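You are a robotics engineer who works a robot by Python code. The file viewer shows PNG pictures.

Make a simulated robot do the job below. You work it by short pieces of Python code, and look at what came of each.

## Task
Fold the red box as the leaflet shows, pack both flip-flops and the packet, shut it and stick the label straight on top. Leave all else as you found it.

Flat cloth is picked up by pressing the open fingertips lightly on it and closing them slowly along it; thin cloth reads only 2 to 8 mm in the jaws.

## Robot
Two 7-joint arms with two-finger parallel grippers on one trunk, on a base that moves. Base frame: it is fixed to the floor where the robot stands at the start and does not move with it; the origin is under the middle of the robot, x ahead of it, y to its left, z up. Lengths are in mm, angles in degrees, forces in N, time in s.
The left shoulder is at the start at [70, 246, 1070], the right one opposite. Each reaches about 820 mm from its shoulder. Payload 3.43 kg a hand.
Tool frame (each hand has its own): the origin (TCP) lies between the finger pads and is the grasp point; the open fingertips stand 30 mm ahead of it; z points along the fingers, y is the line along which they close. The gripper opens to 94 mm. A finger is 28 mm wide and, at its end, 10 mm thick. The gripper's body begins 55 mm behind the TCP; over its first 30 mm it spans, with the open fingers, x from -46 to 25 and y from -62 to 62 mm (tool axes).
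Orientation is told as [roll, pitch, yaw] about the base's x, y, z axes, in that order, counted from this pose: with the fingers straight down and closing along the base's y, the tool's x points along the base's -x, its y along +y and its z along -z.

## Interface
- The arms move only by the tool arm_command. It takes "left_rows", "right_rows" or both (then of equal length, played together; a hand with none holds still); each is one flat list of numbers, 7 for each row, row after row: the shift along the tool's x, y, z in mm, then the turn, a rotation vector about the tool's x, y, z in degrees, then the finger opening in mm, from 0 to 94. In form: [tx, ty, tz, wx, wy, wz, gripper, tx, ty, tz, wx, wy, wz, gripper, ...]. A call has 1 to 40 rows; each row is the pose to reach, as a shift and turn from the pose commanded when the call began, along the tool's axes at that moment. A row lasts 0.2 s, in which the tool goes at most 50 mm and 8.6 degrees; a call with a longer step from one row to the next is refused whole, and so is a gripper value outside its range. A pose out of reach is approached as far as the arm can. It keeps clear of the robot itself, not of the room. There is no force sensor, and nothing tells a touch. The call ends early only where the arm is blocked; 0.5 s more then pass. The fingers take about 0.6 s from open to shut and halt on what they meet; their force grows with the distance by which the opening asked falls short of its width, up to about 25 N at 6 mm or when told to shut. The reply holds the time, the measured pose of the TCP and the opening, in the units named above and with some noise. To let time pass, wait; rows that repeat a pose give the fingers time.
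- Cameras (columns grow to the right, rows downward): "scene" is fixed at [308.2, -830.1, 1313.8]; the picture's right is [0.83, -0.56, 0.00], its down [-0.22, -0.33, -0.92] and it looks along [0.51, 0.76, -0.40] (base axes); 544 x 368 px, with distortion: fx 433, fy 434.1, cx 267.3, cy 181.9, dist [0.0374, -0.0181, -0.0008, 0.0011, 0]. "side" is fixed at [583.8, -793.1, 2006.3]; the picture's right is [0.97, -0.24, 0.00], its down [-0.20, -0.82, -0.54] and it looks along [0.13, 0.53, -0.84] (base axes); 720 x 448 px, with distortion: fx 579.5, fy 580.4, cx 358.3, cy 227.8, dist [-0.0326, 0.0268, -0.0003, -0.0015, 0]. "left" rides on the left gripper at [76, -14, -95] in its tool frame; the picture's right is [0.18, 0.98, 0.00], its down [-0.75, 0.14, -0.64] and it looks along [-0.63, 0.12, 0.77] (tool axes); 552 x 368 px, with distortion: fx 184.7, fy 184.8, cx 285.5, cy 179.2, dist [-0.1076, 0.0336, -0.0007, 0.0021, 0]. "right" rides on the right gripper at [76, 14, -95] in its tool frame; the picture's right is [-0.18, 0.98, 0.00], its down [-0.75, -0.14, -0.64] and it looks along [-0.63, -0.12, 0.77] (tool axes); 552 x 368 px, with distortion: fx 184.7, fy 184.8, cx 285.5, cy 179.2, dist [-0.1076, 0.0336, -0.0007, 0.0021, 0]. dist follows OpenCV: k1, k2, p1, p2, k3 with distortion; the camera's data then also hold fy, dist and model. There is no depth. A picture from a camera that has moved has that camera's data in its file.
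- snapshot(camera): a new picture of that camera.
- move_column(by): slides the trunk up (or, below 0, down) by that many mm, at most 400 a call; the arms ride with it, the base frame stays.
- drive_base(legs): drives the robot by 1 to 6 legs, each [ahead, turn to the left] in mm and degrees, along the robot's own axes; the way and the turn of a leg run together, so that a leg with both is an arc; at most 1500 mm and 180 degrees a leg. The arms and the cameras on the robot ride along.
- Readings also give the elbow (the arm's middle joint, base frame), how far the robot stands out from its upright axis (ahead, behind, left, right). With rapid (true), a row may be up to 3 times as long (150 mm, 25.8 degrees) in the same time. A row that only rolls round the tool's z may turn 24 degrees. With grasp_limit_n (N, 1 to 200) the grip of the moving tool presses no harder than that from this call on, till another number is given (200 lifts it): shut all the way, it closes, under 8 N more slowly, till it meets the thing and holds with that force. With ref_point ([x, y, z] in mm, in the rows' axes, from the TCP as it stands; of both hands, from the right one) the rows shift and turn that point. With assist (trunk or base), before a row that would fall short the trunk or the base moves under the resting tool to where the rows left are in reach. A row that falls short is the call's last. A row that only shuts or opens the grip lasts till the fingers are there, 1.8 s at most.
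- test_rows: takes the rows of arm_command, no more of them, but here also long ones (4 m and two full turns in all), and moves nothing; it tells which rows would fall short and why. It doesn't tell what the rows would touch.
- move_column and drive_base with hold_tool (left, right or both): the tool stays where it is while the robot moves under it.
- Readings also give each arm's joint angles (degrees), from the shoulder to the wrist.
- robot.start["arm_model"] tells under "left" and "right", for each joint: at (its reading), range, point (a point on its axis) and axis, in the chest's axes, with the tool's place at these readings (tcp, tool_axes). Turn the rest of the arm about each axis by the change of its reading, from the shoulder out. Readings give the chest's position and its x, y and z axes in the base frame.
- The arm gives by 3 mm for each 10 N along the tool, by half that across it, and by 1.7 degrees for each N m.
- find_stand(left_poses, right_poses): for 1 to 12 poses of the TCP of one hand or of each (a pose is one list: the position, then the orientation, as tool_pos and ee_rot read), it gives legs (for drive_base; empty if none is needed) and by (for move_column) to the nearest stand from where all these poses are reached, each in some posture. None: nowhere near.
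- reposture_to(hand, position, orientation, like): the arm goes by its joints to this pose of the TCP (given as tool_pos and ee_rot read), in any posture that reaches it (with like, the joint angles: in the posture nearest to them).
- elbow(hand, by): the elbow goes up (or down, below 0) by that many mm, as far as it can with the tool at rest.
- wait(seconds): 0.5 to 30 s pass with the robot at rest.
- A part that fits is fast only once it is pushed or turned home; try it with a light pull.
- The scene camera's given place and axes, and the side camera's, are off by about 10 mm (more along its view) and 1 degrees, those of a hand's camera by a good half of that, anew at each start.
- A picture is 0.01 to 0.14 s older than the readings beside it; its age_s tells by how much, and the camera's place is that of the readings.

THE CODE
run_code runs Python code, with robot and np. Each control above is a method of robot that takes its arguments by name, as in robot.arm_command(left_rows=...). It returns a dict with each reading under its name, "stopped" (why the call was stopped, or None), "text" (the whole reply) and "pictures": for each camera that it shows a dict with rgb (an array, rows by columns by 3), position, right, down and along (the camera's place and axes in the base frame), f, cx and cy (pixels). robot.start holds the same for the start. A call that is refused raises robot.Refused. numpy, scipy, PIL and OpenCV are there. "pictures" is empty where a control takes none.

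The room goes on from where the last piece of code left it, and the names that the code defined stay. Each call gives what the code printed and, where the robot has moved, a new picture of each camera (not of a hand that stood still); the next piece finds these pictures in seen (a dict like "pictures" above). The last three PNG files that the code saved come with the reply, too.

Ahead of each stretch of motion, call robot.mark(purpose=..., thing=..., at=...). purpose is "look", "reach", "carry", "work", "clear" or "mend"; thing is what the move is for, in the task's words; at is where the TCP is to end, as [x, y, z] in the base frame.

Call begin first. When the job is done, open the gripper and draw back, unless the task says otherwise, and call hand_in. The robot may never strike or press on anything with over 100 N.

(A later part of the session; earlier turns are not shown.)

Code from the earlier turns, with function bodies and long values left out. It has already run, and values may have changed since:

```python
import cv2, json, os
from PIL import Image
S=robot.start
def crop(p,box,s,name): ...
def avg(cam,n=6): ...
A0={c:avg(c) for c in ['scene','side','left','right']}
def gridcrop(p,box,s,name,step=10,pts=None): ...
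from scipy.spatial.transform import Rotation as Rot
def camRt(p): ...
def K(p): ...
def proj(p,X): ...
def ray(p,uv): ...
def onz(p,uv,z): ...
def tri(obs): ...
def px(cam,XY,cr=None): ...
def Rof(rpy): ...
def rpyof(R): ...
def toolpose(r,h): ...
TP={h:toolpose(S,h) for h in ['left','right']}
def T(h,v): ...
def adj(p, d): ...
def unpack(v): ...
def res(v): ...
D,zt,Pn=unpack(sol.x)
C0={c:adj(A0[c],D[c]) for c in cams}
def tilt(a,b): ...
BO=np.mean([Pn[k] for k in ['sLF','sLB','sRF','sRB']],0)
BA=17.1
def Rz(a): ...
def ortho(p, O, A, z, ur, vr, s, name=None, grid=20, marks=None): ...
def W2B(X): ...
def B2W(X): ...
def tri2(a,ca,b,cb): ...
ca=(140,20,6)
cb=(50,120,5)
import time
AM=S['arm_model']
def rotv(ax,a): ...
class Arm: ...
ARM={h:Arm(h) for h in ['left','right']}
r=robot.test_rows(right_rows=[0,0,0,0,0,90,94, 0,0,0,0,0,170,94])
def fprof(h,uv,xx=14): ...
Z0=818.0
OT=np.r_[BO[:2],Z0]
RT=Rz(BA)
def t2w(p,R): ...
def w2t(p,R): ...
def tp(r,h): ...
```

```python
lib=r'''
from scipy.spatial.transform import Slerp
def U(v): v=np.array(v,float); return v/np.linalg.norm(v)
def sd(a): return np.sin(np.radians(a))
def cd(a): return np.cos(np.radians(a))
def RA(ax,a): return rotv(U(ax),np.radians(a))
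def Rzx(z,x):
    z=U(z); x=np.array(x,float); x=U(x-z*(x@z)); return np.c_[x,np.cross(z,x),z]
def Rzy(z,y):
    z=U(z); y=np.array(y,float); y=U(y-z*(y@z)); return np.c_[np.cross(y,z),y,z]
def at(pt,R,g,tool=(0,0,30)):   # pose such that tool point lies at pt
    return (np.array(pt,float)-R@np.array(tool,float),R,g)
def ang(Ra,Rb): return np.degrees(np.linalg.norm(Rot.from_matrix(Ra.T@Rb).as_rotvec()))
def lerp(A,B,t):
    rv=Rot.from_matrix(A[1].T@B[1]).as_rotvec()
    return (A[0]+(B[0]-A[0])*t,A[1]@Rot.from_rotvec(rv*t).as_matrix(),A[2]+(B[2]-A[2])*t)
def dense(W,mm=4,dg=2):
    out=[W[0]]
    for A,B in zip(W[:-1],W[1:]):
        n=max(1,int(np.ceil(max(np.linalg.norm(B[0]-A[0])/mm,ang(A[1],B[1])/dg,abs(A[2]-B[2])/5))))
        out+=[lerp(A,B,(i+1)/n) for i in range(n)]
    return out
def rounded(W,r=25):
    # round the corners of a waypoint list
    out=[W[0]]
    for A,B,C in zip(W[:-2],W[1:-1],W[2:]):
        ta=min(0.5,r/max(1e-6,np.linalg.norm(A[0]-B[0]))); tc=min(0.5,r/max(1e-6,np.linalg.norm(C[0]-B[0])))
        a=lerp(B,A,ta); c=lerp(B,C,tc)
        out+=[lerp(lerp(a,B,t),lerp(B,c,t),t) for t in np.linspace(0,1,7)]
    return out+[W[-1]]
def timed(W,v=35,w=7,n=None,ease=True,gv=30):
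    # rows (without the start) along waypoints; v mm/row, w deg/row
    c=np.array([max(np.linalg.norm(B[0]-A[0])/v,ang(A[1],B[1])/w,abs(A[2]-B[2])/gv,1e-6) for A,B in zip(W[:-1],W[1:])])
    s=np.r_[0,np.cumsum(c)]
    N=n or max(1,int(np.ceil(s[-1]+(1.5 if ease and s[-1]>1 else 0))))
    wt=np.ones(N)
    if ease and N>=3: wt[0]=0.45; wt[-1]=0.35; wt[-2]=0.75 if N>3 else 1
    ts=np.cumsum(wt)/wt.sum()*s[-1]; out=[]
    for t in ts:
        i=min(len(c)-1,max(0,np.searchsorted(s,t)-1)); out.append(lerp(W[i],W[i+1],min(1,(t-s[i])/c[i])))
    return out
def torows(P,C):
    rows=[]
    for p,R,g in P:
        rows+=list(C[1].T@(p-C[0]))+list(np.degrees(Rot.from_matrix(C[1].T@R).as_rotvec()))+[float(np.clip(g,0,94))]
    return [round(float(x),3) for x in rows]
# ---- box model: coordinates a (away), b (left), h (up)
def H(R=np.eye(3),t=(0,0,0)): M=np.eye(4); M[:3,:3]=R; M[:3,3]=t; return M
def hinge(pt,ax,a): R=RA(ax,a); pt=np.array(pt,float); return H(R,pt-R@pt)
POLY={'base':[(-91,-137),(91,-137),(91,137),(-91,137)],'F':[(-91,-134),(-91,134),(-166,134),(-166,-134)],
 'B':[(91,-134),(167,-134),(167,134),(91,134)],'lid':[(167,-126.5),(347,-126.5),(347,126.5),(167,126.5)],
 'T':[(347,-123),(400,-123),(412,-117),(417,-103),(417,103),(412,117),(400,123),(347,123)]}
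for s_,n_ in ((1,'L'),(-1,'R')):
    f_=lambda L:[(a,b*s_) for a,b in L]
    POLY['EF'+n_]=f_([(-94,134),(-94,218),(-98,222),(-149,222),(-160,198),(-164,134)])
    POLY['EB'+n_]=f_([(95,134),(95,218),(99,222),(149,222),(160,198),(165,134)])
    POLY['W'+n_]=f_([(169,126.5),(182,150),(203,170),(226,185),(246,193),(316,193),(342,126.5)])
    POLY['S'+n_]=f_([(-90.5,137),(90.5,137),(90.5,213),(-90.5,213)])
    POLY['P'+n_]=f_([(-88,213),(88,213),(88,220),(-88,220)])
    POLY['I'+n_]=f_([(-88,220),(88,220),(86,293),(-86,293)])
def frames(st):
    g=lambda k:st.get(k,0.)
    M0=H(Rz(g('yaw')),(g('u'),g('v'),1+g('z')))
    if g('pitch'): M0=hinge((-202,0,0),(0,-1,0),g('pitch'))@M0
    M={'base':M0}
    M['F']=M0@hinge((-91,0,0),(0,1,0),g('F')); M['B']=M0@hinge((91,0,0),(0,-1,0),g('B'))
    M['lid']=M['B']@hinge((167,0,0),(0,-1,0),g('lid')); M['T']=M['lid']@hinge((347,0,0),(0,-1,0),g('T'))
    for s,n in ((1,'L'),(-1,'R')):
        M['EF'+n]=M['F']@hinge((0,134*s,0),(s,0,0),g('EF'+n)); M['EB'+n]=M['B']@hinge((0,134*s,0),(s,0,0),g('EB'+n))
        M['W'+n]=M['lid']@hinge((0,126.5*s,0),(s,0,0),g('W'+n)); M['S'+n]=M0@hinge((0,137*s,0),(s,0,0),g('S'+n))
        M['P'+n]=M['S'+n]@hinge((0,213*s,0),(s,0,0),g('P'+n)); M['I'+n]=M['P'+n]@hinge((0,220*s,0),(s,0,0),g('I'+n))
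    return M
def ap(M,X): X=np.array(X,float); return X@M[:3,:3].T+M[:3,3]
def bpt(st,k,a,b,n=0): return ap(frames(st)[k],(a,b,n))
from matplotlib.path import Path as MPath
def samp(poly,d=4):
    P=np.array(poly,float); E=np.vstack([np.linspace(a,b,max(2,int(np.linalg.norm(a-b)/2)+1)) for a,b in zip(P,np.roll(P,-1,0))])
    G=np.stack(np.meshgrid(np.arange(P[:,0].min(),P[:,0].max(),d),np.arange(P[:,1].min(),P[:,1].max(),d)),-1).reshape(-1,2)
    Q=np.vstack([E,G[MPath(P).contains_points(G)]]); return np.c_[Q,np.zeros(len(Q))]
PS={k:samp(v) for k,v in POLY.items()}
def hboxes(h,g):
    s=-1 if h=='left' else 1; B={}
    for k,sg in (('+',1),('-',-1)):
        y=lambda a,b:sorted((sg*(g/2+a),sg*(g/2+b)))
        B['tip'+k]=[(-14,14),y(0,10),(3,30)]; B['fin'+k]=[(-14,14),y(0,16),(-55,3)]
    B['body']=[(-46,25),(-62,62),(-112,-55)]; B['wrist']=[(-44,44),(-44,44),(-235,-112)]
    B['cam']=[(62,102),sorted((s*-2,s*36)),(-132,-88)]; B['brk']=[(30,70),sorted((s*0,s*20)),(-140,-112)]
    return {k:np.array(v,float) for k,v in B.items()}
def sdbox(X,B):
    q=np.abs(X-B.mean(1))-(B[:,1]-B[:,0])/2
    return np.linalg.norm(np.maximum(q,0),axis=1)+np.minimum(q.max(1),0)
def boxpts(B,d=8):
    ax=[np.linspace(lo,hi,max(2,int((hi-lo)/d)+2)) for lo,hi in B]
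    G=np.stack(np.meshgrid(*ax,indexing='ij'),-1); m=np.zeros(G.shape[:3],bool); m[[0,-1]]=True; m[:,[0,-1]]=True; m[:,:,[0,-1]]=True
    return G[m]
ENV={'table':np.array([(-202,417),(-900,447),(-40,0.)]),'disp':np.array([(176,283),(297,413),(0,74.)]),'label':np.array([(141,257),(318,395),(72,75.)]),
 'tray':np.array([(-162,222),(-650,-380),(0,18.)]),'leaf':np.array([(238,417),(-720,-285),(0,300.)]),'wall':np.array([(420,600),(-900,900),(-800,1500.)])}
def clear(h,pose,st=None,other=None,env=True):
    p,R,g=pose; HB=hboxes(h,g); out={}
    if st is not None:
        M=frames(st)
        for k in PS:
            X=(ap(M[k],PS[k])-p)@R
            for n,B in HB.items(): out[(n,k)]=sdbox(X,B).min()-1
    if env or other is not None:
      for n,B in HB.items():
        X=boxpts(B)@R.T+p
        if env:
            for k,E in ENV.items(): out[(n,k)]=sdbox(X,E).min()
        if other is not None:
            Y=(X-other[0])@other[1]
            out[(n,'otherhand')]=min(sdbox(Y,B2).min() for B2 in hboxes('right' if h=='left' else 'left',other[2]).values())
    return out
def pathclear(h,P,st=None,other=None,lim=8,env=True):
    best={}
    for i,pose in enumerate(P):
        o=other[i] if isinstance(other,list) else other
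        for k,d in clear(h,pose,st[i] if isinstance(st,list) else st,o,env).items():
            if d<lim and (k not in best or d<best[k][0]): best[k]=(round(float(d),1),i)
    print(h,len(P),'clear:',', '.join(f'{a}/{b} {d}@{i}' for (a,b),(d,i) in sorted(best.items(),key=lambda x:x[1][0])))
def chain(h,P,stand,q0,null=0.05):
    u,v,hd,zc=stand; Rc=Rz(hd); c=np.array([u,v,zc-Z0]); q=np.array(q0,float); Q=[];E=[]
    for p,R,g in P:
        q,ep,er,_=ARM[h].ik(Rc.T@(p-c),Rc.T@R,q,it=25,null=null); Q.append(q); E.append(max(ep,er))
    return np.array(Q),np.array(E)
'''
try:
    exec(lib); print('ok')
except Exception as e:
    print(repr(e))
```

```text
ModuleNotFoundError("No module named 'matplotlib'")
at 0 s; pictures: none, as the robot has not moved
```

```python
lib=lib.replace("from matplotlib.path import Path as MPath\n","").replace("G[MPath(P).contains_points(G)]","G[[cv2.pointPolygonTest(P.astype(np.float32),(float(x),float(y)),False)>0 for x,y in G]]")
exec(lib)
uc,vc=-151,-20
def Bx(a,b,h): return np.array([uc+a,vc+b,h],float)
Rdown=Rzx((0,0,-1),(-1,0,0))
def fwR(phi,psi):
    e=np.array([-cd(phi),0,sd(phi)]); return Rzx(-e*cd(psi)+np.array([0,1,0])*sd(psi),(0,-1,0))
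def fwpose(phi,psi=20,b=-50,r=72,g=0):
    e=np.array([-cd(phi),0,sd(phi)]); return (Bx(-91,b,1)+r*e,fwR(phi,psi),g)
def wingpose(s,B,lid,eps,gam,camup=True,d=50,a=285,g=0):
    n='L' if s>0 else 'R'
    M=frames({'u':uc,'v':vc,'B':B,'lid':lid,'W'+n:eps})['W'+n]
    z=M[:3,:3]@np.array([-sd(gam),-s*cd(gam),0]); x=M[:3,:3]@np.array([1 if camup else -1,0,0])
    return (ap(M,(a,s*(126.5+d),0)),Rzx(z,x),g)
def plan(camup,gam,psi):
    Lp=[(np.array([20,70,32.]),Rdown,60),(Bx(20,70,32),Rdown,60),(Bx(20,70,150),Rdown,60),wingpose(1,0,0,35,gam,camup)]
    Lp+=[wingpose(1,B,0,35*max(0,1-B/90),gam,camup) for B in (20,40,60,80,100,115,90)]
    Re=Rzx((0.2,-0.7,-0.7),(-1,0,0))
    Lp+=[at(Bx(105,205,40),Re,0),at(Bx(30,110,40),Re,0),at(Bx(-110,205,40),Re,0),at(Bx(-30,110,40),Re,0)]
    Rs=Rzy((0.7,0,-0.7),(0,1,0))
    Lp+=[at(Bx(-75,200,-15),Rs,94,(0,-52,30)),at(Bx(-30,150,60),Rs,94,(0,-52,30)),at(Bx(0,132,15),Rdown,10)]
    Rp=[(Bx(-180,-50,10),fwR(45,psi),40)]+[fwpose(f,psi) for f in (45,70,90,115,90)]
    Re=Rzx((0.2,0.7,-0.7),(-1,0,0))
    Rp+=[at(Bx(105,-205,40),Re,0),at(Bx(30,-110,40),Re,0),at(Bx(-110,-205,40),Re,0),at(Bx(-30,-110,40),Re,0)]
    Rp+=[at(Bx(-75,-200,-15),Rs,94,(0,52,30)),at(Bx(-30,-150,60),Rs,94,(0,52,30)),at(Bx(0,-132,15),Rdown,10)]
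    return Lp,Rp
def evalplan(h,W,stand,verbose=False):
    u,v,hd,zc=stand; p,R,_,_=ARM[h].fk(ARM[h].at); Rc=Rz(hd)
    W=[(Rc@p+np.array([u,v,zc-Z0]),Rc@R,94)]+W; q=ARM[h].at; out=[]
    for A,B in zip(W[:-1],W[1:]):
        Q,E=chain(h,dense([A,B],30,10)[1:],stand,q); q=Q[-1]; out.append(E.max())
        if verbose: print(np.round(q).astype(int),round(E.max(),1))
    return np.round(out).astype(int)
t=time.time()
for stand in [(-608,78,0,1070),(-560,60,0,1070),(-560,60,0,1170),(-520,50,0,1170)]:
    print(stand)
    for camup in (True,False):
        Lp,Rp=plan(camup,-15,20); print(' L',camup,evalplan('left',Lp,stand))
    print(' R',evalplan('right',Rp,stand))
print(time.time()-t)
```

```text
(-608, 78, 0, 1070)
 L True [  0   0   0   8   0  35 128 212 285 306 321 304 230 189 178 156  64  45]
 L False [ 0  0  0  7  0  0  0  0  0  0  0  0  0 21  0 70 60  0]
 R [440 385 371  17   0   0   0   0   0   0  65  82  57]
(-560, 60, 0, 1070)
 L True [  0   0   0   0   0   0   0   0   0  11   0  50  46 117  75 188 177  71]
 L False [  0   0   0   0   0   0   0   0   0   0   0   0   0  96  84 176 161  70]
 R [533 392 379  86   0   0   0   0   0   0 177 297 216]
(-560, 60, 0, 1170)
 L True [ 0  0  0  0  0  0  0  0  4 41 20 59 54 62 53 31 24 18]
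 L False [ 0  0  0  0  0  0  0  0  0  0  0  0  0 11  0 15 22 10]
 R [153  99 129  54   0   0   0   0   0   0   6  84  77]
(-520, 50, 0, 1170)
 L True [ 0  0  0  0  0  0  0  0  9 48 26 60 55 77 66 58 71 64]
 L False [ 0  0  0  0  0  0  0  0  0  0  0  0  0 65 48 58 66 58]
 R [177 106 202 122   0  26   0   0   0   0  45 156 151]
20.046704292297363
at 0 s; pictures: none, as the robot has not moved
```

```python
def ik2(s,p,R,q,it=40,null=0.0):
    q=np.array(q,float); lo,hi=s.rng[:,0]+2,s.rng[:,1]-2
    for k in range(it):
        pp,RR,P,A=s.fk(q)
        e=np.r_[(p-pp)/200,Rot.from_matrix(R@RR.T).as_rotvec()]
        J0=np.vstack([np.cross(A,pp-P).T/200,A.T]); free=np.ones(7)
        x=(q-s.rng.mean(1))/((s.rng[:,1]-s.rng[:,0])/2)
        for _ in range(3):
            J=J0*free; Ji=J.T@np.linalg.inv(J@J.T+0.002*np.eye(6)); dq=Ji@e
            if null and k<5: dq+=free*((np.eye(7)-Ji@J)@(-null*x**5*free))
            bad=((q<=lo)&(dq<0))|((q>=hi)&(dq>0))
            if not bad.any(): break
            free[bad]=0
        n=np.abs(dq).max()
        if n>0.25:dq*=0.25/n
        q=np.clip(q+np.degrees(dq),lo,hi)
        if np.linalg.norm(e)<2e-3 and (not null or k>5):break
    pp,RR,P,A=s.fk(q)
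    return q,np.linalg.norm(p-pp),np.degrees(np.linalg.norm(Rot.from_matrix(R@RR.T).as_rotvec())),P
Arm.ik=ik2
LAST=S
def curstand(r):
    c=RT.T@(np.array(r['chest position'])-OT); ax=np.array(r['chest axes'][0]); return (c[0],c[1],np.degrees(np.arctan2(ax[1],ax[0]))-BA,c[2]+Z0)
def dry(h,W,stand=None,C=None):
    C=C or tp(LAST,h)
    if stand is not None:
        s0=curstand(LAST); dR=Rz(stand[2]-s0[2]); c0=np.array([s0[0],s0[1],s0[3]-Z0]); c1=np.array([stand[0],stand[1],stand[3]-Z0])
        C=(c1+dR@(C[0]-c0),dR@C[1])
    try: return robot.test_rows(**{h+'_rows':torows(W,C)})['text']
    except robot.Refused as e: return 'REFUSED '+str(e)
print(curstand(S))
t=time.time()
for stand in [(-608,78,0,1070),(-608,78,0,1200),(-560,60,0,1200)]:
    print(stand)
    Lp,Rp=plan(False,-15,20)
    print(' L',dry('left',Lp[:11],stand)[:600]); print(' R',dry('right',Rp[:10],stand)[:600])
print(time.time()-t)
Lp,Rp=plan(False,-15,20)
evalplan('left',Lp,(-608,78,0,1200),True);print();evalplan('right',Rp,(-608,78,0,1200),True)
```

```text
(np.float64(-610.7880095371772), np.float64(77.05569908203877), np.float64(-17.1), np.float64(1069.4))
(-608, 78, 0, 1070)
 L left hand would fall short: row 4 (row 4: the arm is stretched; short by 10.0 mm and 2.0 degrees; another posture of the arm reaches the last pose; with assist the robot looks for a place from which the rows are in reach)
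 R right hand would fall short: row 1, 2, 3, 4 (row 1: joint 4 at its end (1 is at the shoulder); short by 116.0 mm and 78.0 degrees; another posture of the arm reaches the last pose; with assist the robot looks for a place from which the rows are in reach)
(-608, 78, 0, 1200)
 L left hand would fall short: row 1, 4, 5 (row 1: joint 2 at its end (1 is at the shoulder); short by 11.0 mm and 0.0 degrees; another posture of the arm reaches the last pose; with assist the robot looks for a place from which the rows are in reach)
 R right hand would fall short: row 1, 2, 3, 4 (row 1: joint 4 at its end (1 is at the shoulder); short by 207.0 mm and 80.0 degrees; another posture of the arm reaches the last pose; with assist the robot looks for a place from which the rows are in reach)
(-560, 60, 0, 1200)
 L every row is in reach
 R right hand would fall short: row 1, 2, 3, 4, 5 (row 1: joint 4 at its end (1 is at the shoulder); short by 224.0 mm and 82.0 degrees; another posture of the arm reaches the last pose; with assist the robot looks for a place from which the rows are in reach)
2.048022747039795
[ 84 -20  19  18  -1 -79  51] 8.2
[114 -18  29  80 -20 -45  65] 0.0
[127  -8  40  88 -20 -59  72] 0.0
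[ 69   9  79  23  -5 -56   0] 40.5
[ 69  12  87  25   6 -57 -25] 22.7
[ 63  28  98  53  10 -49 -53] 0.0
[ 57  35 106  64  17 -57 -73] 0.0
[ 53  39 108  71  21 -69 -88] 0.0
[  50   44  108   81   20  -75 -105] 0.0
[  46   49  108   89   18  -75 -122] 0.0
[ 56  41 102  74  26 -76 -97] 0.0
[104  36  37  89  10 -27 -15] 0.0
[105  30  40 105   7  -5 -18] 0.0
[116  58  20 134  -6   4 -31] 0.0
[105  35  39 118   4   6 -22] 0.0
[104   8  21 134 -13  91 -48] 0.0
[116  13  35 135   7  82 -60] 0.0
[ 101   14   53   95   82   65 -123] 0.0

[  99   -4    7  142 -158 -107  124] 49.6
[ 110  -12    5  142 -162  -98  130] 21.7
[ 126   41   19  142 -146  -33   44] 28.4
[ 137    3    7  129 -124   18   29] 0.0
[ 126  -15   -5  104 -152   65   46] 0.0
[ 138    0    6  129 -120   20   26] 0.0
[ 107    9  -25   76 -127   85   89] 0.0
[ 118    0  -18  104 -113   72   79] 0.0
[ 123   16  -31  120 -124   76   56] 0.0
[ 122    3  -18  116 -110   70   69] 0.0
[110  11 -18 133 -46  84 -19] 0.0
[131   6 -11 141 -31  66 -15] 0.0
[129  -2   2 108   6 -23   8] 0.0
at 0 s; pictures: scene, side
```

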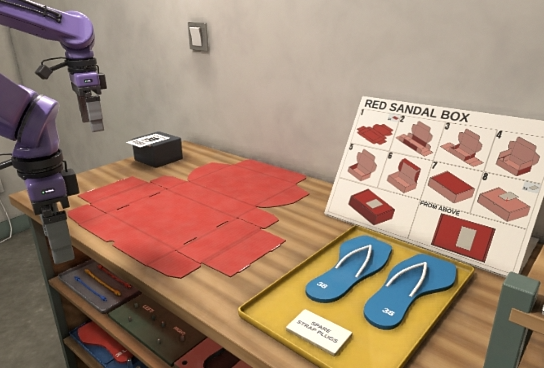

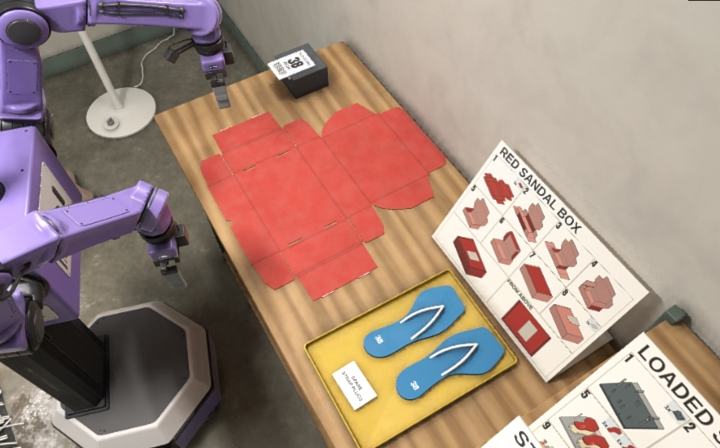

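```python
def Rin(s,beta,fwd=0):   # hand on side s (+1 left), pointing down and inward, camera toward the robot
    return RA((0,-1,0),fwd)@RA((-s,0,0),beta)@Rdown
def fwR(s,phi,psi):      # hand on side s at the front wall, camera outward
    e=np.array([-cd(phi),0,sd(phi)]); return Rzx(-e*cd(psi)+np.array([0,-s,0])*sd(psi),(0,s,0))
def sidepath(s):
    Re=Rin(s,45); Rs=Rin(s,35)
    return [at(Bx(112,s*205,40),Re,0),at(Bx(30,s*110,40),Re,0),at(Bx(-112,s*205,40),Re,0),at(Bx(-30,s*110,40),Re,0),
      at(Bx(-70,s*285,-20),Rs,0),at(Bx(-40,s*150,125),Rin(s,25),0),at(Bx(0,s*135,76),Rdown,94),at(Bx(0,s*134,15),Rdown,10)]
def plan2(s,psi=0,gam=-15,bf=30,camup=False):
    Pw=[(np.array([0,s*50,32.]),Rdown,60),(Bx(0,s*50,32),Rdown,60),(Bx(100,s*150,120),Rin(s,30),60),wingpose(s,0,0,25,gam,camup,a=270)]
    Pw+=[wingpose(s,B,0,25*max(0,1-B/90),gam,camup,a=270) for B in (30,60,90,115,85)]+sidepath(s)
    Pf=[at(Bx(-160,-s*bf,-22),fwR(-s,65,psi),70,(0,s*35,30))]+[(Bx(-91-72*cd(f),-s*bf,72*sd(f)),fwR(-s,f,psi),0) for f in (65,90,115,90)]+[(Bx(-91,-s*bf,150),Rdown,0)]+sidepath(-s)
    return Pw,Pf
print(fwR(-1,65,0),fwR(1,65,0))
import re
def short(t): 
    if 'every row' in t: return 'ok'
    m=re.search(r'short: (row [\d, ]+)\(row \d+: ([^;(]*)',t); return (m.group(1)+m.group(2)) if m else t[:80]
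uc,vc=-151,-40
for s in (1,-1):
  hw,hf=('left','right') if s>0 else ('right','left')
  Pw,Pf=plan2(s)
  for su in (-640,-590):
    for dv in (-60,0,60):
      for z in (1070,1170):
        st=(su,vc+dv,0,z); print(s,st,'| wing:',short(dry(hw,Pw,st)),'| front:',short(dry(hf,Pf,st)))
```

```text
[[ 0.         -0.90630779  0.42261826]
 [-1.         -0.          0.        ]
 [ 0.         -0.42261826 -0.90630779]] [[ 0.          0.90630779  0.42261826]
 [ 1.         -0.         -0.        ]
 [ 0.          0.42261826 -0.90630779]]
1 (-640, -100, 0, 1070) | wing: row 4, 5 the arm is stretched | front: ok
1 (-640, -100, 0, 1170) | wing: row 4, 5, 6 the arm is stretched | front: ok
1 (-640, -40, 0, 1070) | wing: row 4, 5 the arm is stretched | front: ok
1 (-640, -40, 0, 1170) | wing: row 4, 5 the arm is stretched | front: ok
1 (-640, 20, 0, 1070) | wing: row 4, 5 the arm is stretched | front: ok
1 (-640, 20, 0, 1170) | wing: row 4, 5 the arm is stretched | front: ok
1 (-590, -100, 0, 1070) | wing: row 16 the arm would meet the robot's body | front: ok
1 (-590, -100, 0, 1170) | wing: row 4, 5 the arm is stretched | front: ok
1 (-590, -40, 0, 1070) | wing: ok | front: ok
1 (-590, -40, 0, 1170) | wing: row 4, 5 the arm is stretched | front: ok
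1 (-590, 20, 0, 1070) | wing: ok | front: row 1, 2, 3 joint 4 at its end 
1 (-590, 20, 0, 1170) | wing: row 4 the arm is stretched | front: ok
-1 (-640, -100, 0, 1070) | wing: row 1, 4, 5 joint 2 at its end  | front: ok
-1 (-640, -100, 0, 1170) | wing: row 1, 4, 5 joint 2 at its end  | front: ok
-1 (-640, -40, 0, 1070) | wing: row 4, 5 the arm is stretched | front: ok
-1 (-640, -40, 0, 1170) | wing: row 4, 5 the arm is stretched | front: ok
-1 (-640, 20, 0, 1070) | wing: row 4, 5 the arm is stretched | front: row 2, 3, 4, 5, 6, 7, 8, 9, 10, 11 the arm would meet the other arm
-1 (-640, 20, 0, 1170) | wing: row 4, 5, 6 the arm is stretched | front: row 2, 3, 4, 5, 6, 7, 8, 9 the arm would meet the other arm
-1 (-590, -100, 0, 1070) | wing: ok | front: row 1, 2, 3 joint 4 at its end 
-1 (-590, -100, 0, 1170) | wing: row 4 the arm is stretched | front: ok
-1 (-590, -40, 0, 1070) | wing: ok | front: ok
-1 (-590, -40, 0, 1170) | wing: row 4, 5 the arm is stretched | front: ok
-1 (-590, 20, 0, 1070) | wing: ok | front: row 2, 3, 4, 5, 6, 7 the arm would meet the other arm
-1 (-590, 20, 0, 1170) | wing: row 4, 5 the arm is stretched | front: row 3, 4, 5, 6, 7, 8, 9 the arm would meet the other arm
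at 0 s; pictures: scene, side
```

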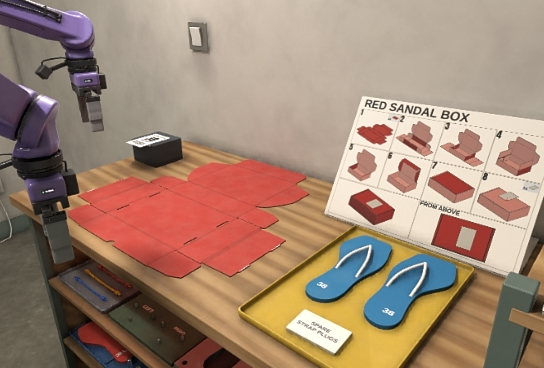

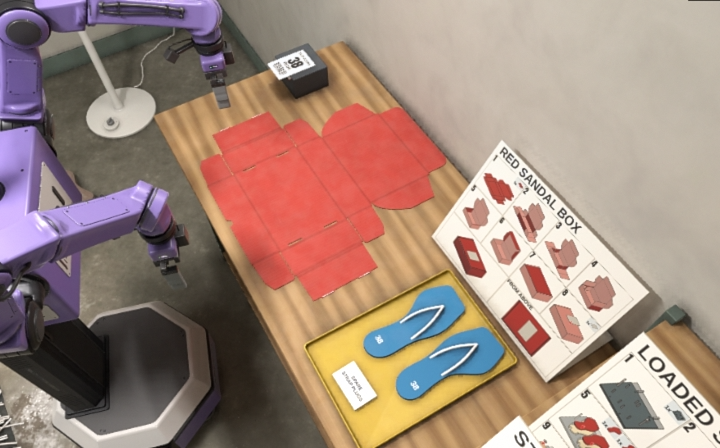

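```python
uc,vc=-151,-50
def mark(purpose,thing,p): robot.mark(purpose=purpose,thing=thing,at=[round(float(x),1) for x in t2w(p,np.eye(3))[0]])
def show(r):
    for h in ('left','right'):
        p,R=tp(r,h); print(h,np.round(p,1),'rpy',np.round(rpyof(R),1),'g',r[h+'_gripper_width'],'q',np.round(r[h+'_joint angles']).astype(int).tolist())
    print('t',r['time_s'],'stopped',r['stopped'],'stand',np.round(curstand(r),1))
d=np.array([-588,-50])-np.array([-609.5,77.7]); hd=np.degrees(np.arctan2(d[1],d[0])); print(hd,np.linalg.norm(d))
mark('reach','red box',(-588+342,-50-104,145))
r=robot.drive_base(legs=[[0,round(hd+17.05,1)],[round(float(np.linalg.norm(d)),1),0],[0,round(-hd,1)]]); LAST=r
print(r['text']); show(r)
```

```text
-80.44311838389805 129.49725865824342
time_s: 7.8
left_tool_pos: [451.6, 312.4, 1049.5]
left_ee_rot: [0.0, -0.1, 15.8]
left_gripper_width: 93.9
left_joint angles: [162.4, -1.5, -10.3, 95.1, 27.7, -80.2, 11.6]
left_elbow: [163.4, 169.2, 1335.9]
right_tool_pos: [411.1, -124.1, 964.6]
right_ee_rot: [0.1, 0.0, 15.9]
right_gripper_width: 93.9
right_joint angles: [167.7, 15.8, 35.0, 130.3, -9.7, -60.0, 65.9]
right_elbow: [282.5, -372.3, 1339.8]
trunk travel left (down, up): [-650.0, 190.0]
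robot x, y, heading: [53.9, -117.0, 15.7]
stands out: [549.0, 272.0, 366.0, 380.0]
chest position: [52.5, -117.6, 1070.5]
chest axes: [[0.962, 0.2729, -0.0002], [-0.2729, 0.962, 0.0003], [0.0003, -0.0003, 1.0]]
left [-87.  244.1 231.5] rpy [ 0.  -0.1 -1.3] g 93.9 q [162, -2, -10, 95, 28, -80, 12]
right [-254.1 -161.2  146.6] rpy [ 0.1  0.  -1.2] g 93.9 q [168, 16, 35, 130, -10, -60, 66]
t 7.8 stopped None stand [-594.9  -49.5   -1.3 1070.5]
at 8 s; pictures: scene, right, left, side
```

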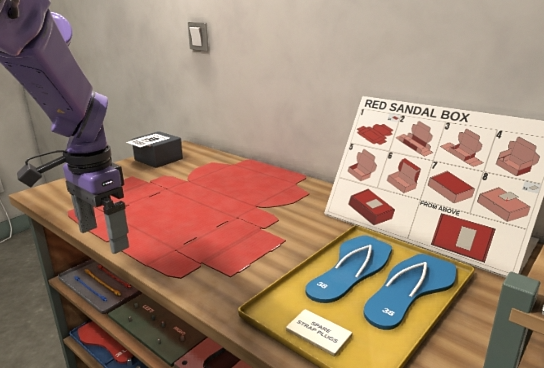

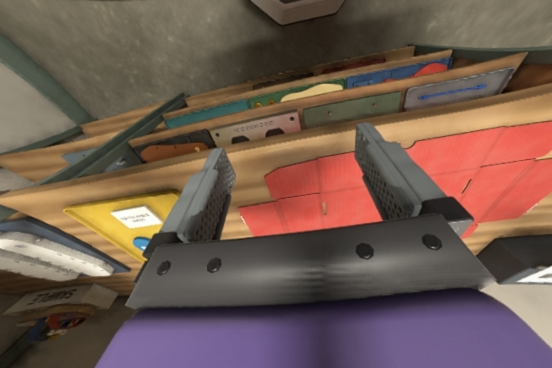

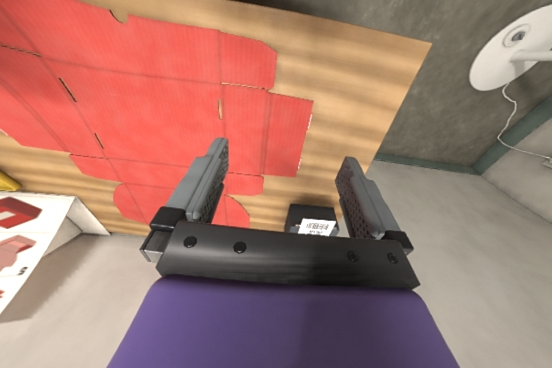

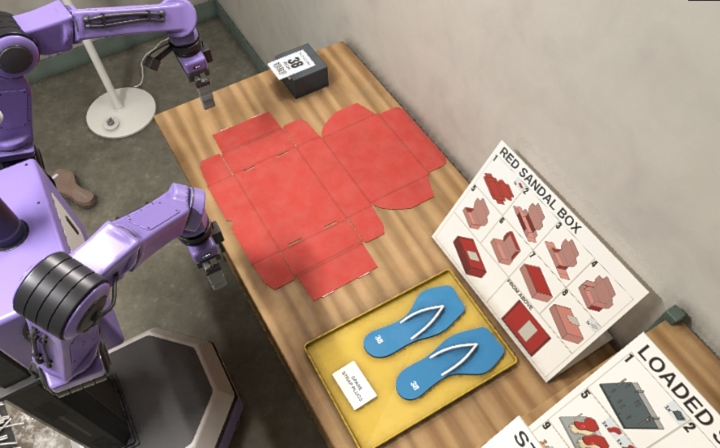

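```python
def cal(p,c): return adj(p,D[c])
def look(cs=('scene','side','left','right'),n=3): return {c:cal(avg(c,n),c) for c in cs}
def tw(X): return np.array(X,float)@RT.T+OT
def wt(X): return (np.array(X,float)-OT)@RT
def polyl(im,p,X,box,s,col):
    X=np.vstack([np.linspace(a,b,14) for a,b in zip(X[:-1],X[1:])]); Xw=tw(X); R,c=camRt(p); Y=(Xw-c)@R.T
    ok=(Y[:,2]>5)&((Y[:,0]**2+Y[:,1]**2)<(2.4*Y[:,2])**2); uv=(proj(p,Xw)-np.array(box[:2])+0.5)*s-0.5
    for i in range(len(X)-1):
        if ok[i] and ok[i+1] and i%2==0: cv2.line(im,tuple(np.round(uv[i]*16).astype(int).tolist()),tuple(np.round(uv[i+1]*16).astype(int).tolist()),col,1,cv2.LINE_AA,4)
def over(p,st=None,box=None,s=2.5,name=None,hands=None,keys=None,ticks=True,extra=None):
    box=box or (0,0,p['rgb'].shape[1],p['rgb'].shape[0]); x0,y0,x1,y1=box
    im=cv2.resize(p['rgb'][y0:y1,x0:x1],None,fx=s,fy=s,interpolation=cv2.INTER_CUBIC).copy()
    if st is not None:
        M=frames(st)
        for k in keys or POLY:
            Q=np.array(POLY[k]+POLY[k][:1],float); polyl(im,p,ap(M[k],np.c_[Q,np.zeros(len(Q))]),box,s,(0,255,0))
    for (pp,R,g) in hands or []:
        for sg in (1,-1):
            Q=np.array([(14,g/2,0),(14,g/2,30),(-14,g/2,30),(-14,g/2+10,30),(14,g/2+10,30),(14,g/2,30)])*[1,sg,1]; polyl(im,p,Q@R.T+pp,box,s,(0,255,255))
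    for X in extra or []: polyl(im,p,np.array(X,float),box,s,(255,255,0))
    if ticks:
      for x in range((x0//20+1)*20,x1,20): X=int((x-x0+0.5)*s); cv2.line(im,(X,0),(X,5),(255,255,0),1); cv2.putText(im,str(x),(X-12,17),0,0.38,(255,255,0),1)
      for y in range((y0//20+1)*20,y1,20): Y=int((y-y0+0.5)*s); cv2.line(im,(0,Y),(5,Y),(255,255,0),1); cv2.putText(im,str(y),(7,Y+4),0,0.38,(255,255,0),1)
    if name: Image.fromarray(im).save(name)
    return im
def hp(h,r=None): r=r or LAST; return tp(r,h)+(r[h+'_gripper_width'],)
A1=look()
HH=[hp('left'),hp('right')]
over(A1['left'],{},(0,0,400,240),3,'a.png',HH); over(A1['right'],{},(200,90,552,280),3.5,'b.png',HH); over(A1['scene'],{},(50,120,330,290),4.5,'c.png',HH);
```

```text
at 8 s; pictures: a.png, b.png, c.png
```

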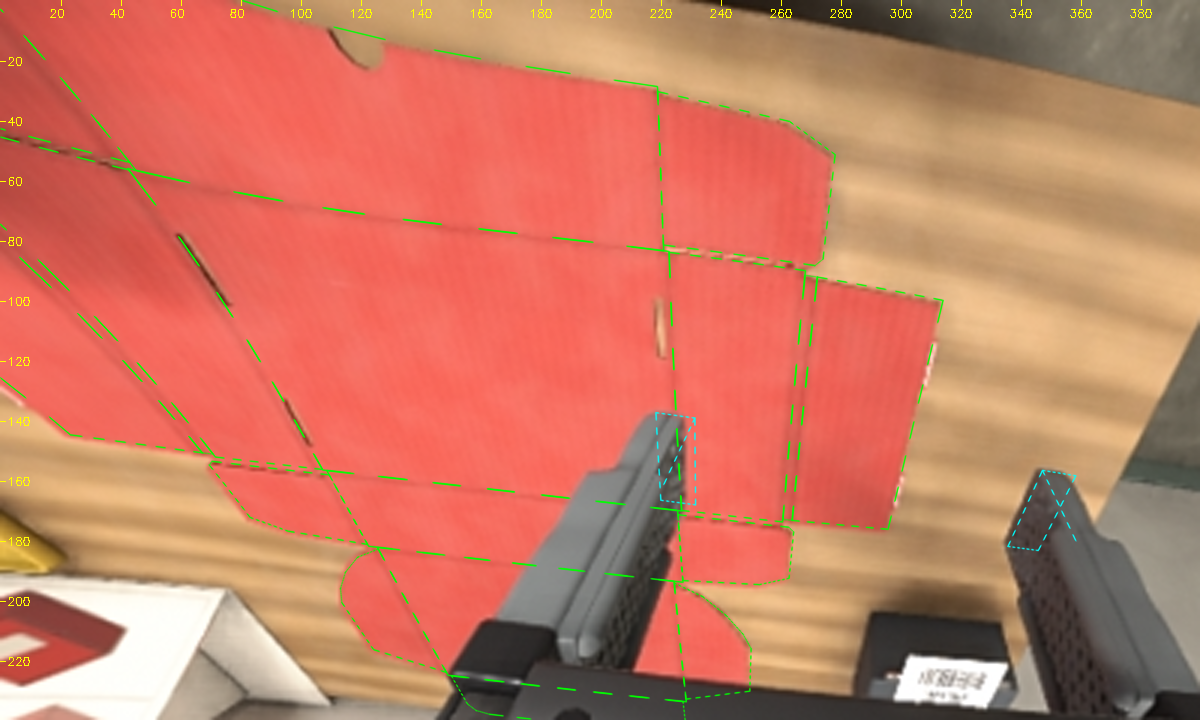

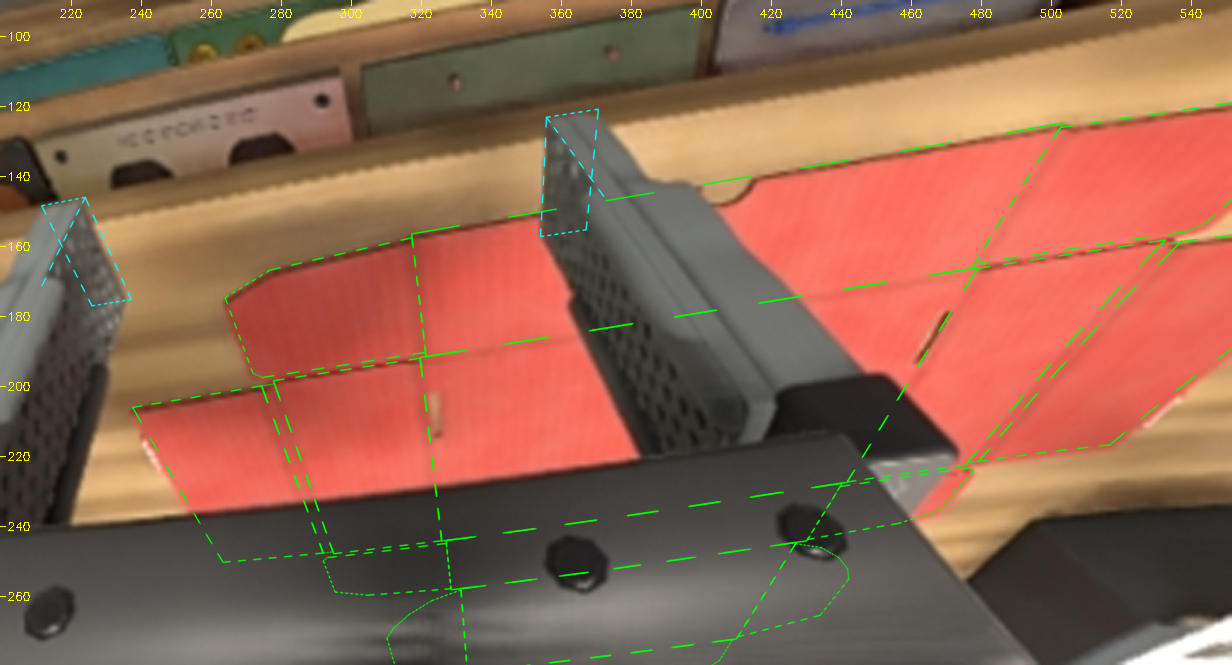

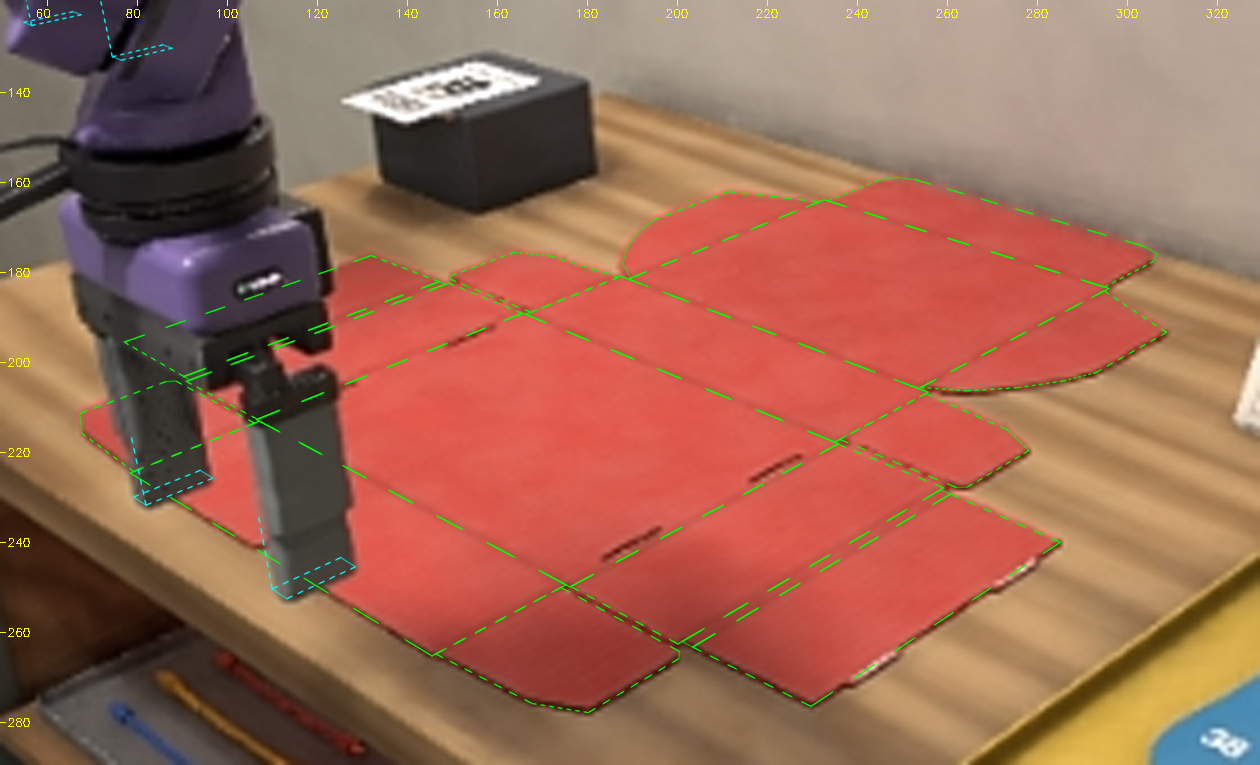

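```python
CMD={h:hp(h) for h in ARM}
for h in ARM: CMD[h]=(CMD[h][0],CMD[h][1],94.)
def pad(P,n): return P+[P[-1]]*(n-len(P))
def play(left=None,right=None,quiet=False,**kw):
    global LAST
    P={h:list(x) for h,x in (('left',left),('right',right)) if x}
    n=max(len(x) for x in P.values()); P={h:pad(x,n) for h,x in P.items()}
    for i in range(0,n,40):
        r=robot.arm_command(**{h+'_rows':torows(x[i:i+40],CMD[h]) for h,x in P.items()},**kw); LAST=r
        if r['stopped']:
            print('STOPPED',r['stopped']); print(r['text'])
            for h in P: CMD[h]=tp(r,h)+(P[h][min(i+39,n-1)][2],)
            break
        for h,x in P.items(): CMD[h]=x[min(i+39,n-1)]
    if not quiet:
        for h in ARM:
            p,R=tp(r,h); print(h,np.round(p,1),'err',np.round(p-CMD[h][0],1),np.round(np.degrees(Rot.from_matrix(R@CMD[h][1].T).as_rotvec()),1),'g',r[h+'_gripper_width'],'q',np.round(r[h+'_joint angles']).astype(int).tolist())
        print('t',r['time_s'],'chest z',r['chest position'][2])
    return r
def dry2(left=None,right=None):
    P={h:list(x) for h,x in (('left',left),('right',right)) if x}
    n=max(len(x) for x in P.values())
    try: return robot.test_rows(**{h+'_rows':torows(pad(x,n),CMD[h]) for h,x in P.items()})['text']
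    except robot.Refused as e: return 'REFUSED '+str(e)
def fwp(phi,r=72,b=35,g=0,off=0,psi=0):
    e=np.array([-cd(phi),0,sd(phi)]); n=np.array([sd(phi),0,cd(phi)])
    return (Bx(-91,b,1)+r*e+off*n,fwR(1,phi,psi),g)
Rp0=at((20,-100,2),Rdown,80); Rp1=at(Bx(20,-100,2),Rdown,80)
Lw=at(Bx(-190,35,60),fwR(1,65,0),70,(0,-35,30)); L0=at(Bx(-158,35,-22),fwR(1,65,0),70,(0,-35,30))
Lseq=[Lw,Lw,L0,fwp(65),fwp(90),fwp(115),fwp(90)]
for gam in (-15,-25):
  Rseq=[Rp0]+[Rp1]*6+[(Bx(100,-150,120),Rin(-1,30),60),wingpose(-1,0,0,25,gam,False,a=270,d=75,g=60),wingpose(-1,0,0,25,gam,False,a=270)]+[wingpose(-1,B,0,25*max(0,1-B/90),gam,False,a=270) for B in (30,60,90,115,85)]+sidepath(-1)
  print(gam,dry2(Lseq,Rseq))
  Bs=list(range(0,121,10)); sts=[{'u':uc,'v':vc,'F':90,'B':B,'WR':25*max(0,1-B/90)} for B in Bs]
  pathclear('right',[wingpose(-1,B,0,25*max(0,1-B/90),gam,False,a=270,g=2) for B in Bs],sts,fwp(90),lim=15)
  pathclear('left',[fwp(90,g=2)]*len(Bs),sts,lim=25)
Fs=[65,80,90,100,110,120]
pathclear('left',[fwp(f,g=2) for f in Fs],[{'u':uc,'v':vc,'F':f} for f in Fs],Rp1,lim=30)
pathclear('right',[Rp1]*6,[{'u':uc,'v':vc,'F':f} for f in Fs],lim=30)
```

```text
-15 left hand would fall short: row 1, 2 (row 1: joint 4 at its end (1 is at the shoulder); short by 75.0 mm and 19.0 degrees; another posture of the arm reaches the last pose; with assist the robot looks for a place from which the rows are in reach)
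right 13 clear: body/table -14.3@0, tip-/table -1.6@0, tip+/WR -0.0@12, fin+/WR -0.0@12, tip-/WR -0.0@12, fin-/WR -0.0@12, fin-/table 4.0@0, tip+/table 9.3@0, cam/EBR 12.1@9
left 13 clear: wrist/T -25.7@12, tip+/F 0.0@0, fin+/F 0.0@0, tip-/F -0.0@12, fin-/F -0.0@12, wrist/lid 9.0@12, body/lid 10.9@12
-25 left hand would fall short: row 1, 2 (row 1: joint 4 at its end (1 is at the shoulder); short by 75.0 mm and 19.0 degrees; another posture of the arm reaches the last pose; with assist the robot looks for a place from which the rows are in reach)
right 13 clear: body/table -17.5@0, wrist/tray -4.5@12, cam/EBR -3.0@12, tip-/table -1.8@0, tip+/WR -0.0@12, fin+/WR -0.0@12, tip-/WR -0.0@12, fin-/WR -0.0@12, fin-/table 3.1@0, cam/IR 7.7@12, tip+/table 9.0@0, cam/table 9.6@12, wrist/table 13.5@12
left 13 clear: wrist/T -25.7@12, tip+/F 0.0@0, fin+/F 0.0@0, tip-/F -0.0@12, fin-/F -0.0@12, wrist/lid 9.0@12, body/lid 10.9@12
left 6 clear: tip+/F -0.0@4, fin+/F -0.0@4, tip-/F -0.0@5, fin-/F -0.0@5, body/otherhand 27.0@3, wrist/otherhand 29.0@5, tip+/base 29.9@5
right 6 clear: tip+/base 0.0@0, tip-/SR 0.0@0, tip+/table 2.0@0, tip-/table 2.0@0, tip-/base 2.2@5, fin+/base 27.0@0, fin-/SR 27.0@0, fin-/base 27.2@5, fin+/table 29.0@0, fin-/table 29.0@0
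at 8 s; pictures: scene, side
```

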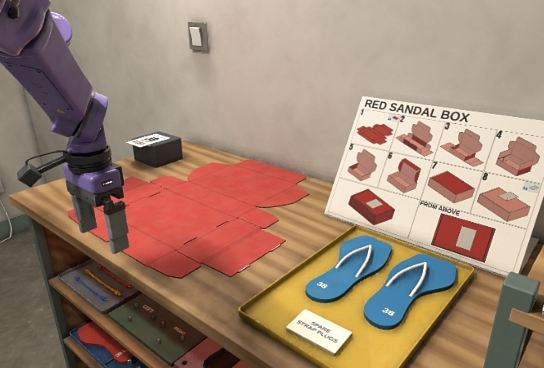

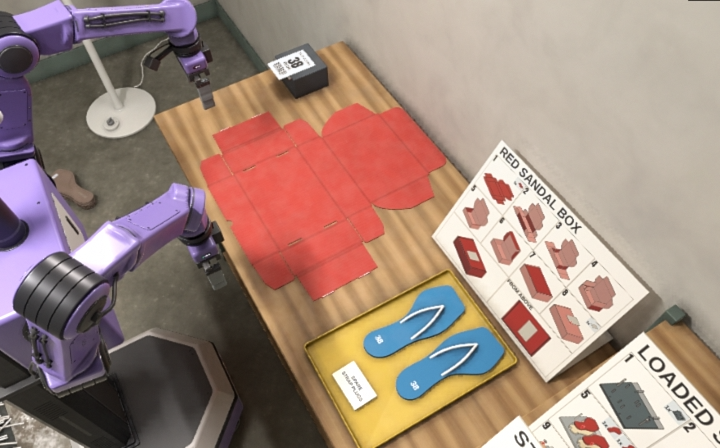

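```python
Lw=at(Bx(-172,35,45),fwR(1,80,0),70,(0,-35,30))
print(Lw[1]@np.array([0,-1,0]))
Lmid=(np.array([-200,120,170.]),lerp(CMD['left'],Lw,0.5)[1],80)
WL=rounded([CMD['left'],Lmid,Lw],60)
WR=rounded([CMD['right'],at((0,-102,60),Rdown,80),at((20,-100,9),Rdown,80)],60)
PL=timed(WL,40,8); PR=timed(WR,40,8,n=len(PL)); print(len(PL))
print(dry2(PL+[L0,fwp(65),fwp(90),fwp(115)],PR))
pathclear('left',PL,{},PR,lim=30)
```

```text
[-0.98480775  0.         -0.17364818]
13
every row is in reach
left 13 clear:
at 8 s; pictures: scene, side
```

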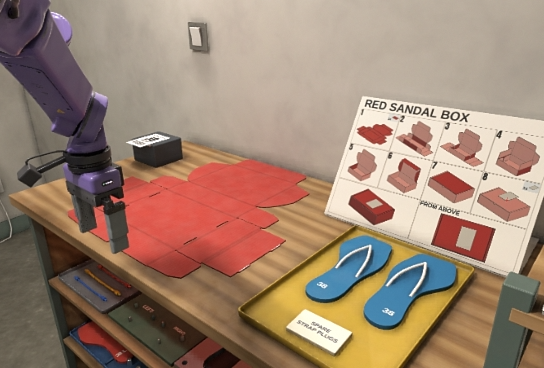

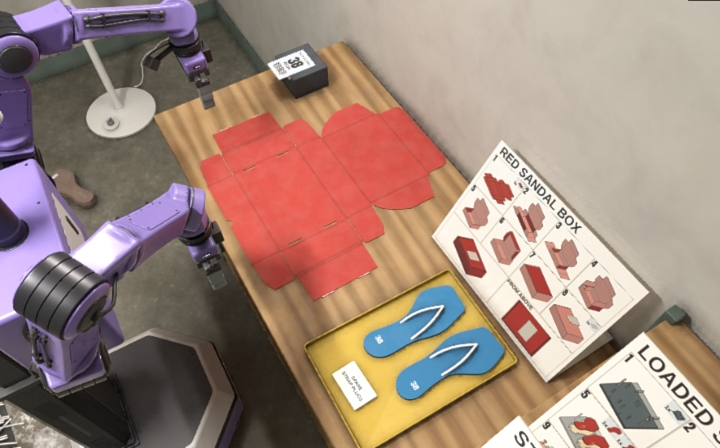

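```python
mark('reach','red box',at((20,-100,-2),Rdown,80)[0])
r=play(PL,PR)
r=play(right=timed([CMD['right'],at((20,-100,-2),Rdown,80)],4,ease=False))
```

```text
left [-294.4  -15.1   80.9] err [-0.7 -0.1  0.3] [ 0.1 -0.  -0.2] g 69.9 q [124, 26, 70, 137, -58, -81, 40]
right [  20.  -100.2   38.8] err [-0.  -0.2 -0.2] [-0.2 -0.1 -0.2] g 80.1 q [112, -6, 35, 53, -11, -78, 55]
t 12.6 chest z 1070.5
left [-296.8  -15.2   80.4] err [-3.1 -0.2 -0.2] [ 0.1 -0.1 -0.2] g 69.9 q [124, 26, 70, 137, -58, -81, 40]
right [  18.7 -100.4   33.9] err [-1.3 -0.4  5.9] [-0.  -0.4 -0.3] g 80.2 q [112, -6, 35, 53, -11, -78, 55]
t 13.6 chest z 1070.4
at 14 s; pictures: scene, right, left, side
```

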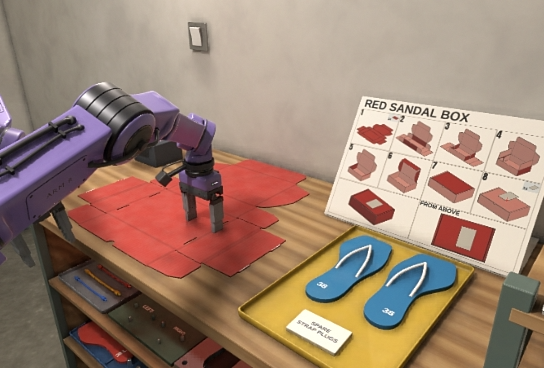

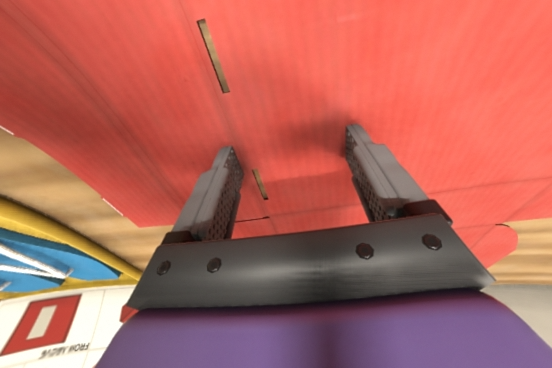

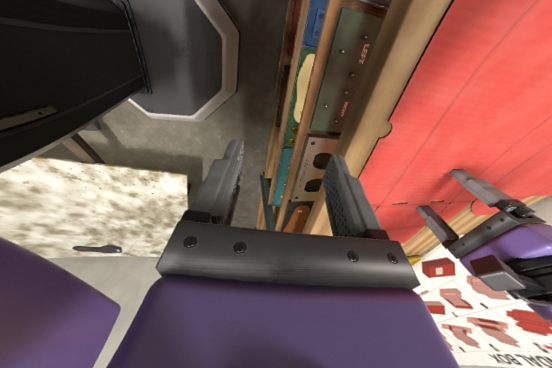

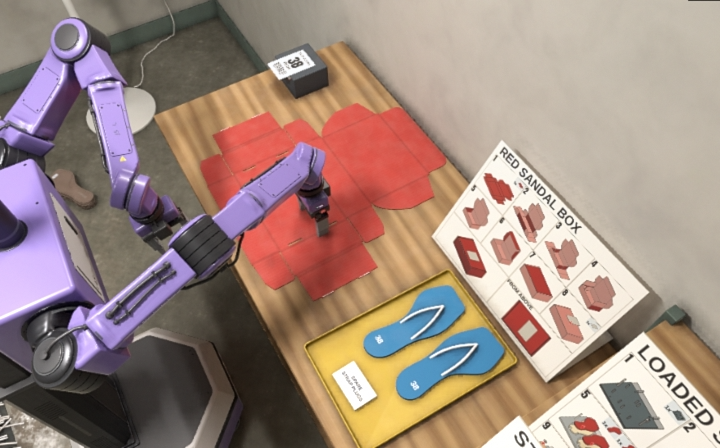

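```python
RAW2={c:avg(c,4) for c in ('left','right','scene')}; A2={c:cal(p,c) for c,p in RAW2.items()}
HH=[hp('left'),hp('right')]
over(A2['right'],{'z':0.7},(0,0,552,260),2.5,'a.png',HH); over(A2['left'],{'z':0.7},(330,0,552,290),4,'b.png',HH); over(A2['scene'],{'z':0.7},(140,140,300,290),7,'c.png',HH);
```

```text
at 14 s; pictures: a.png, b.png, c.png
```

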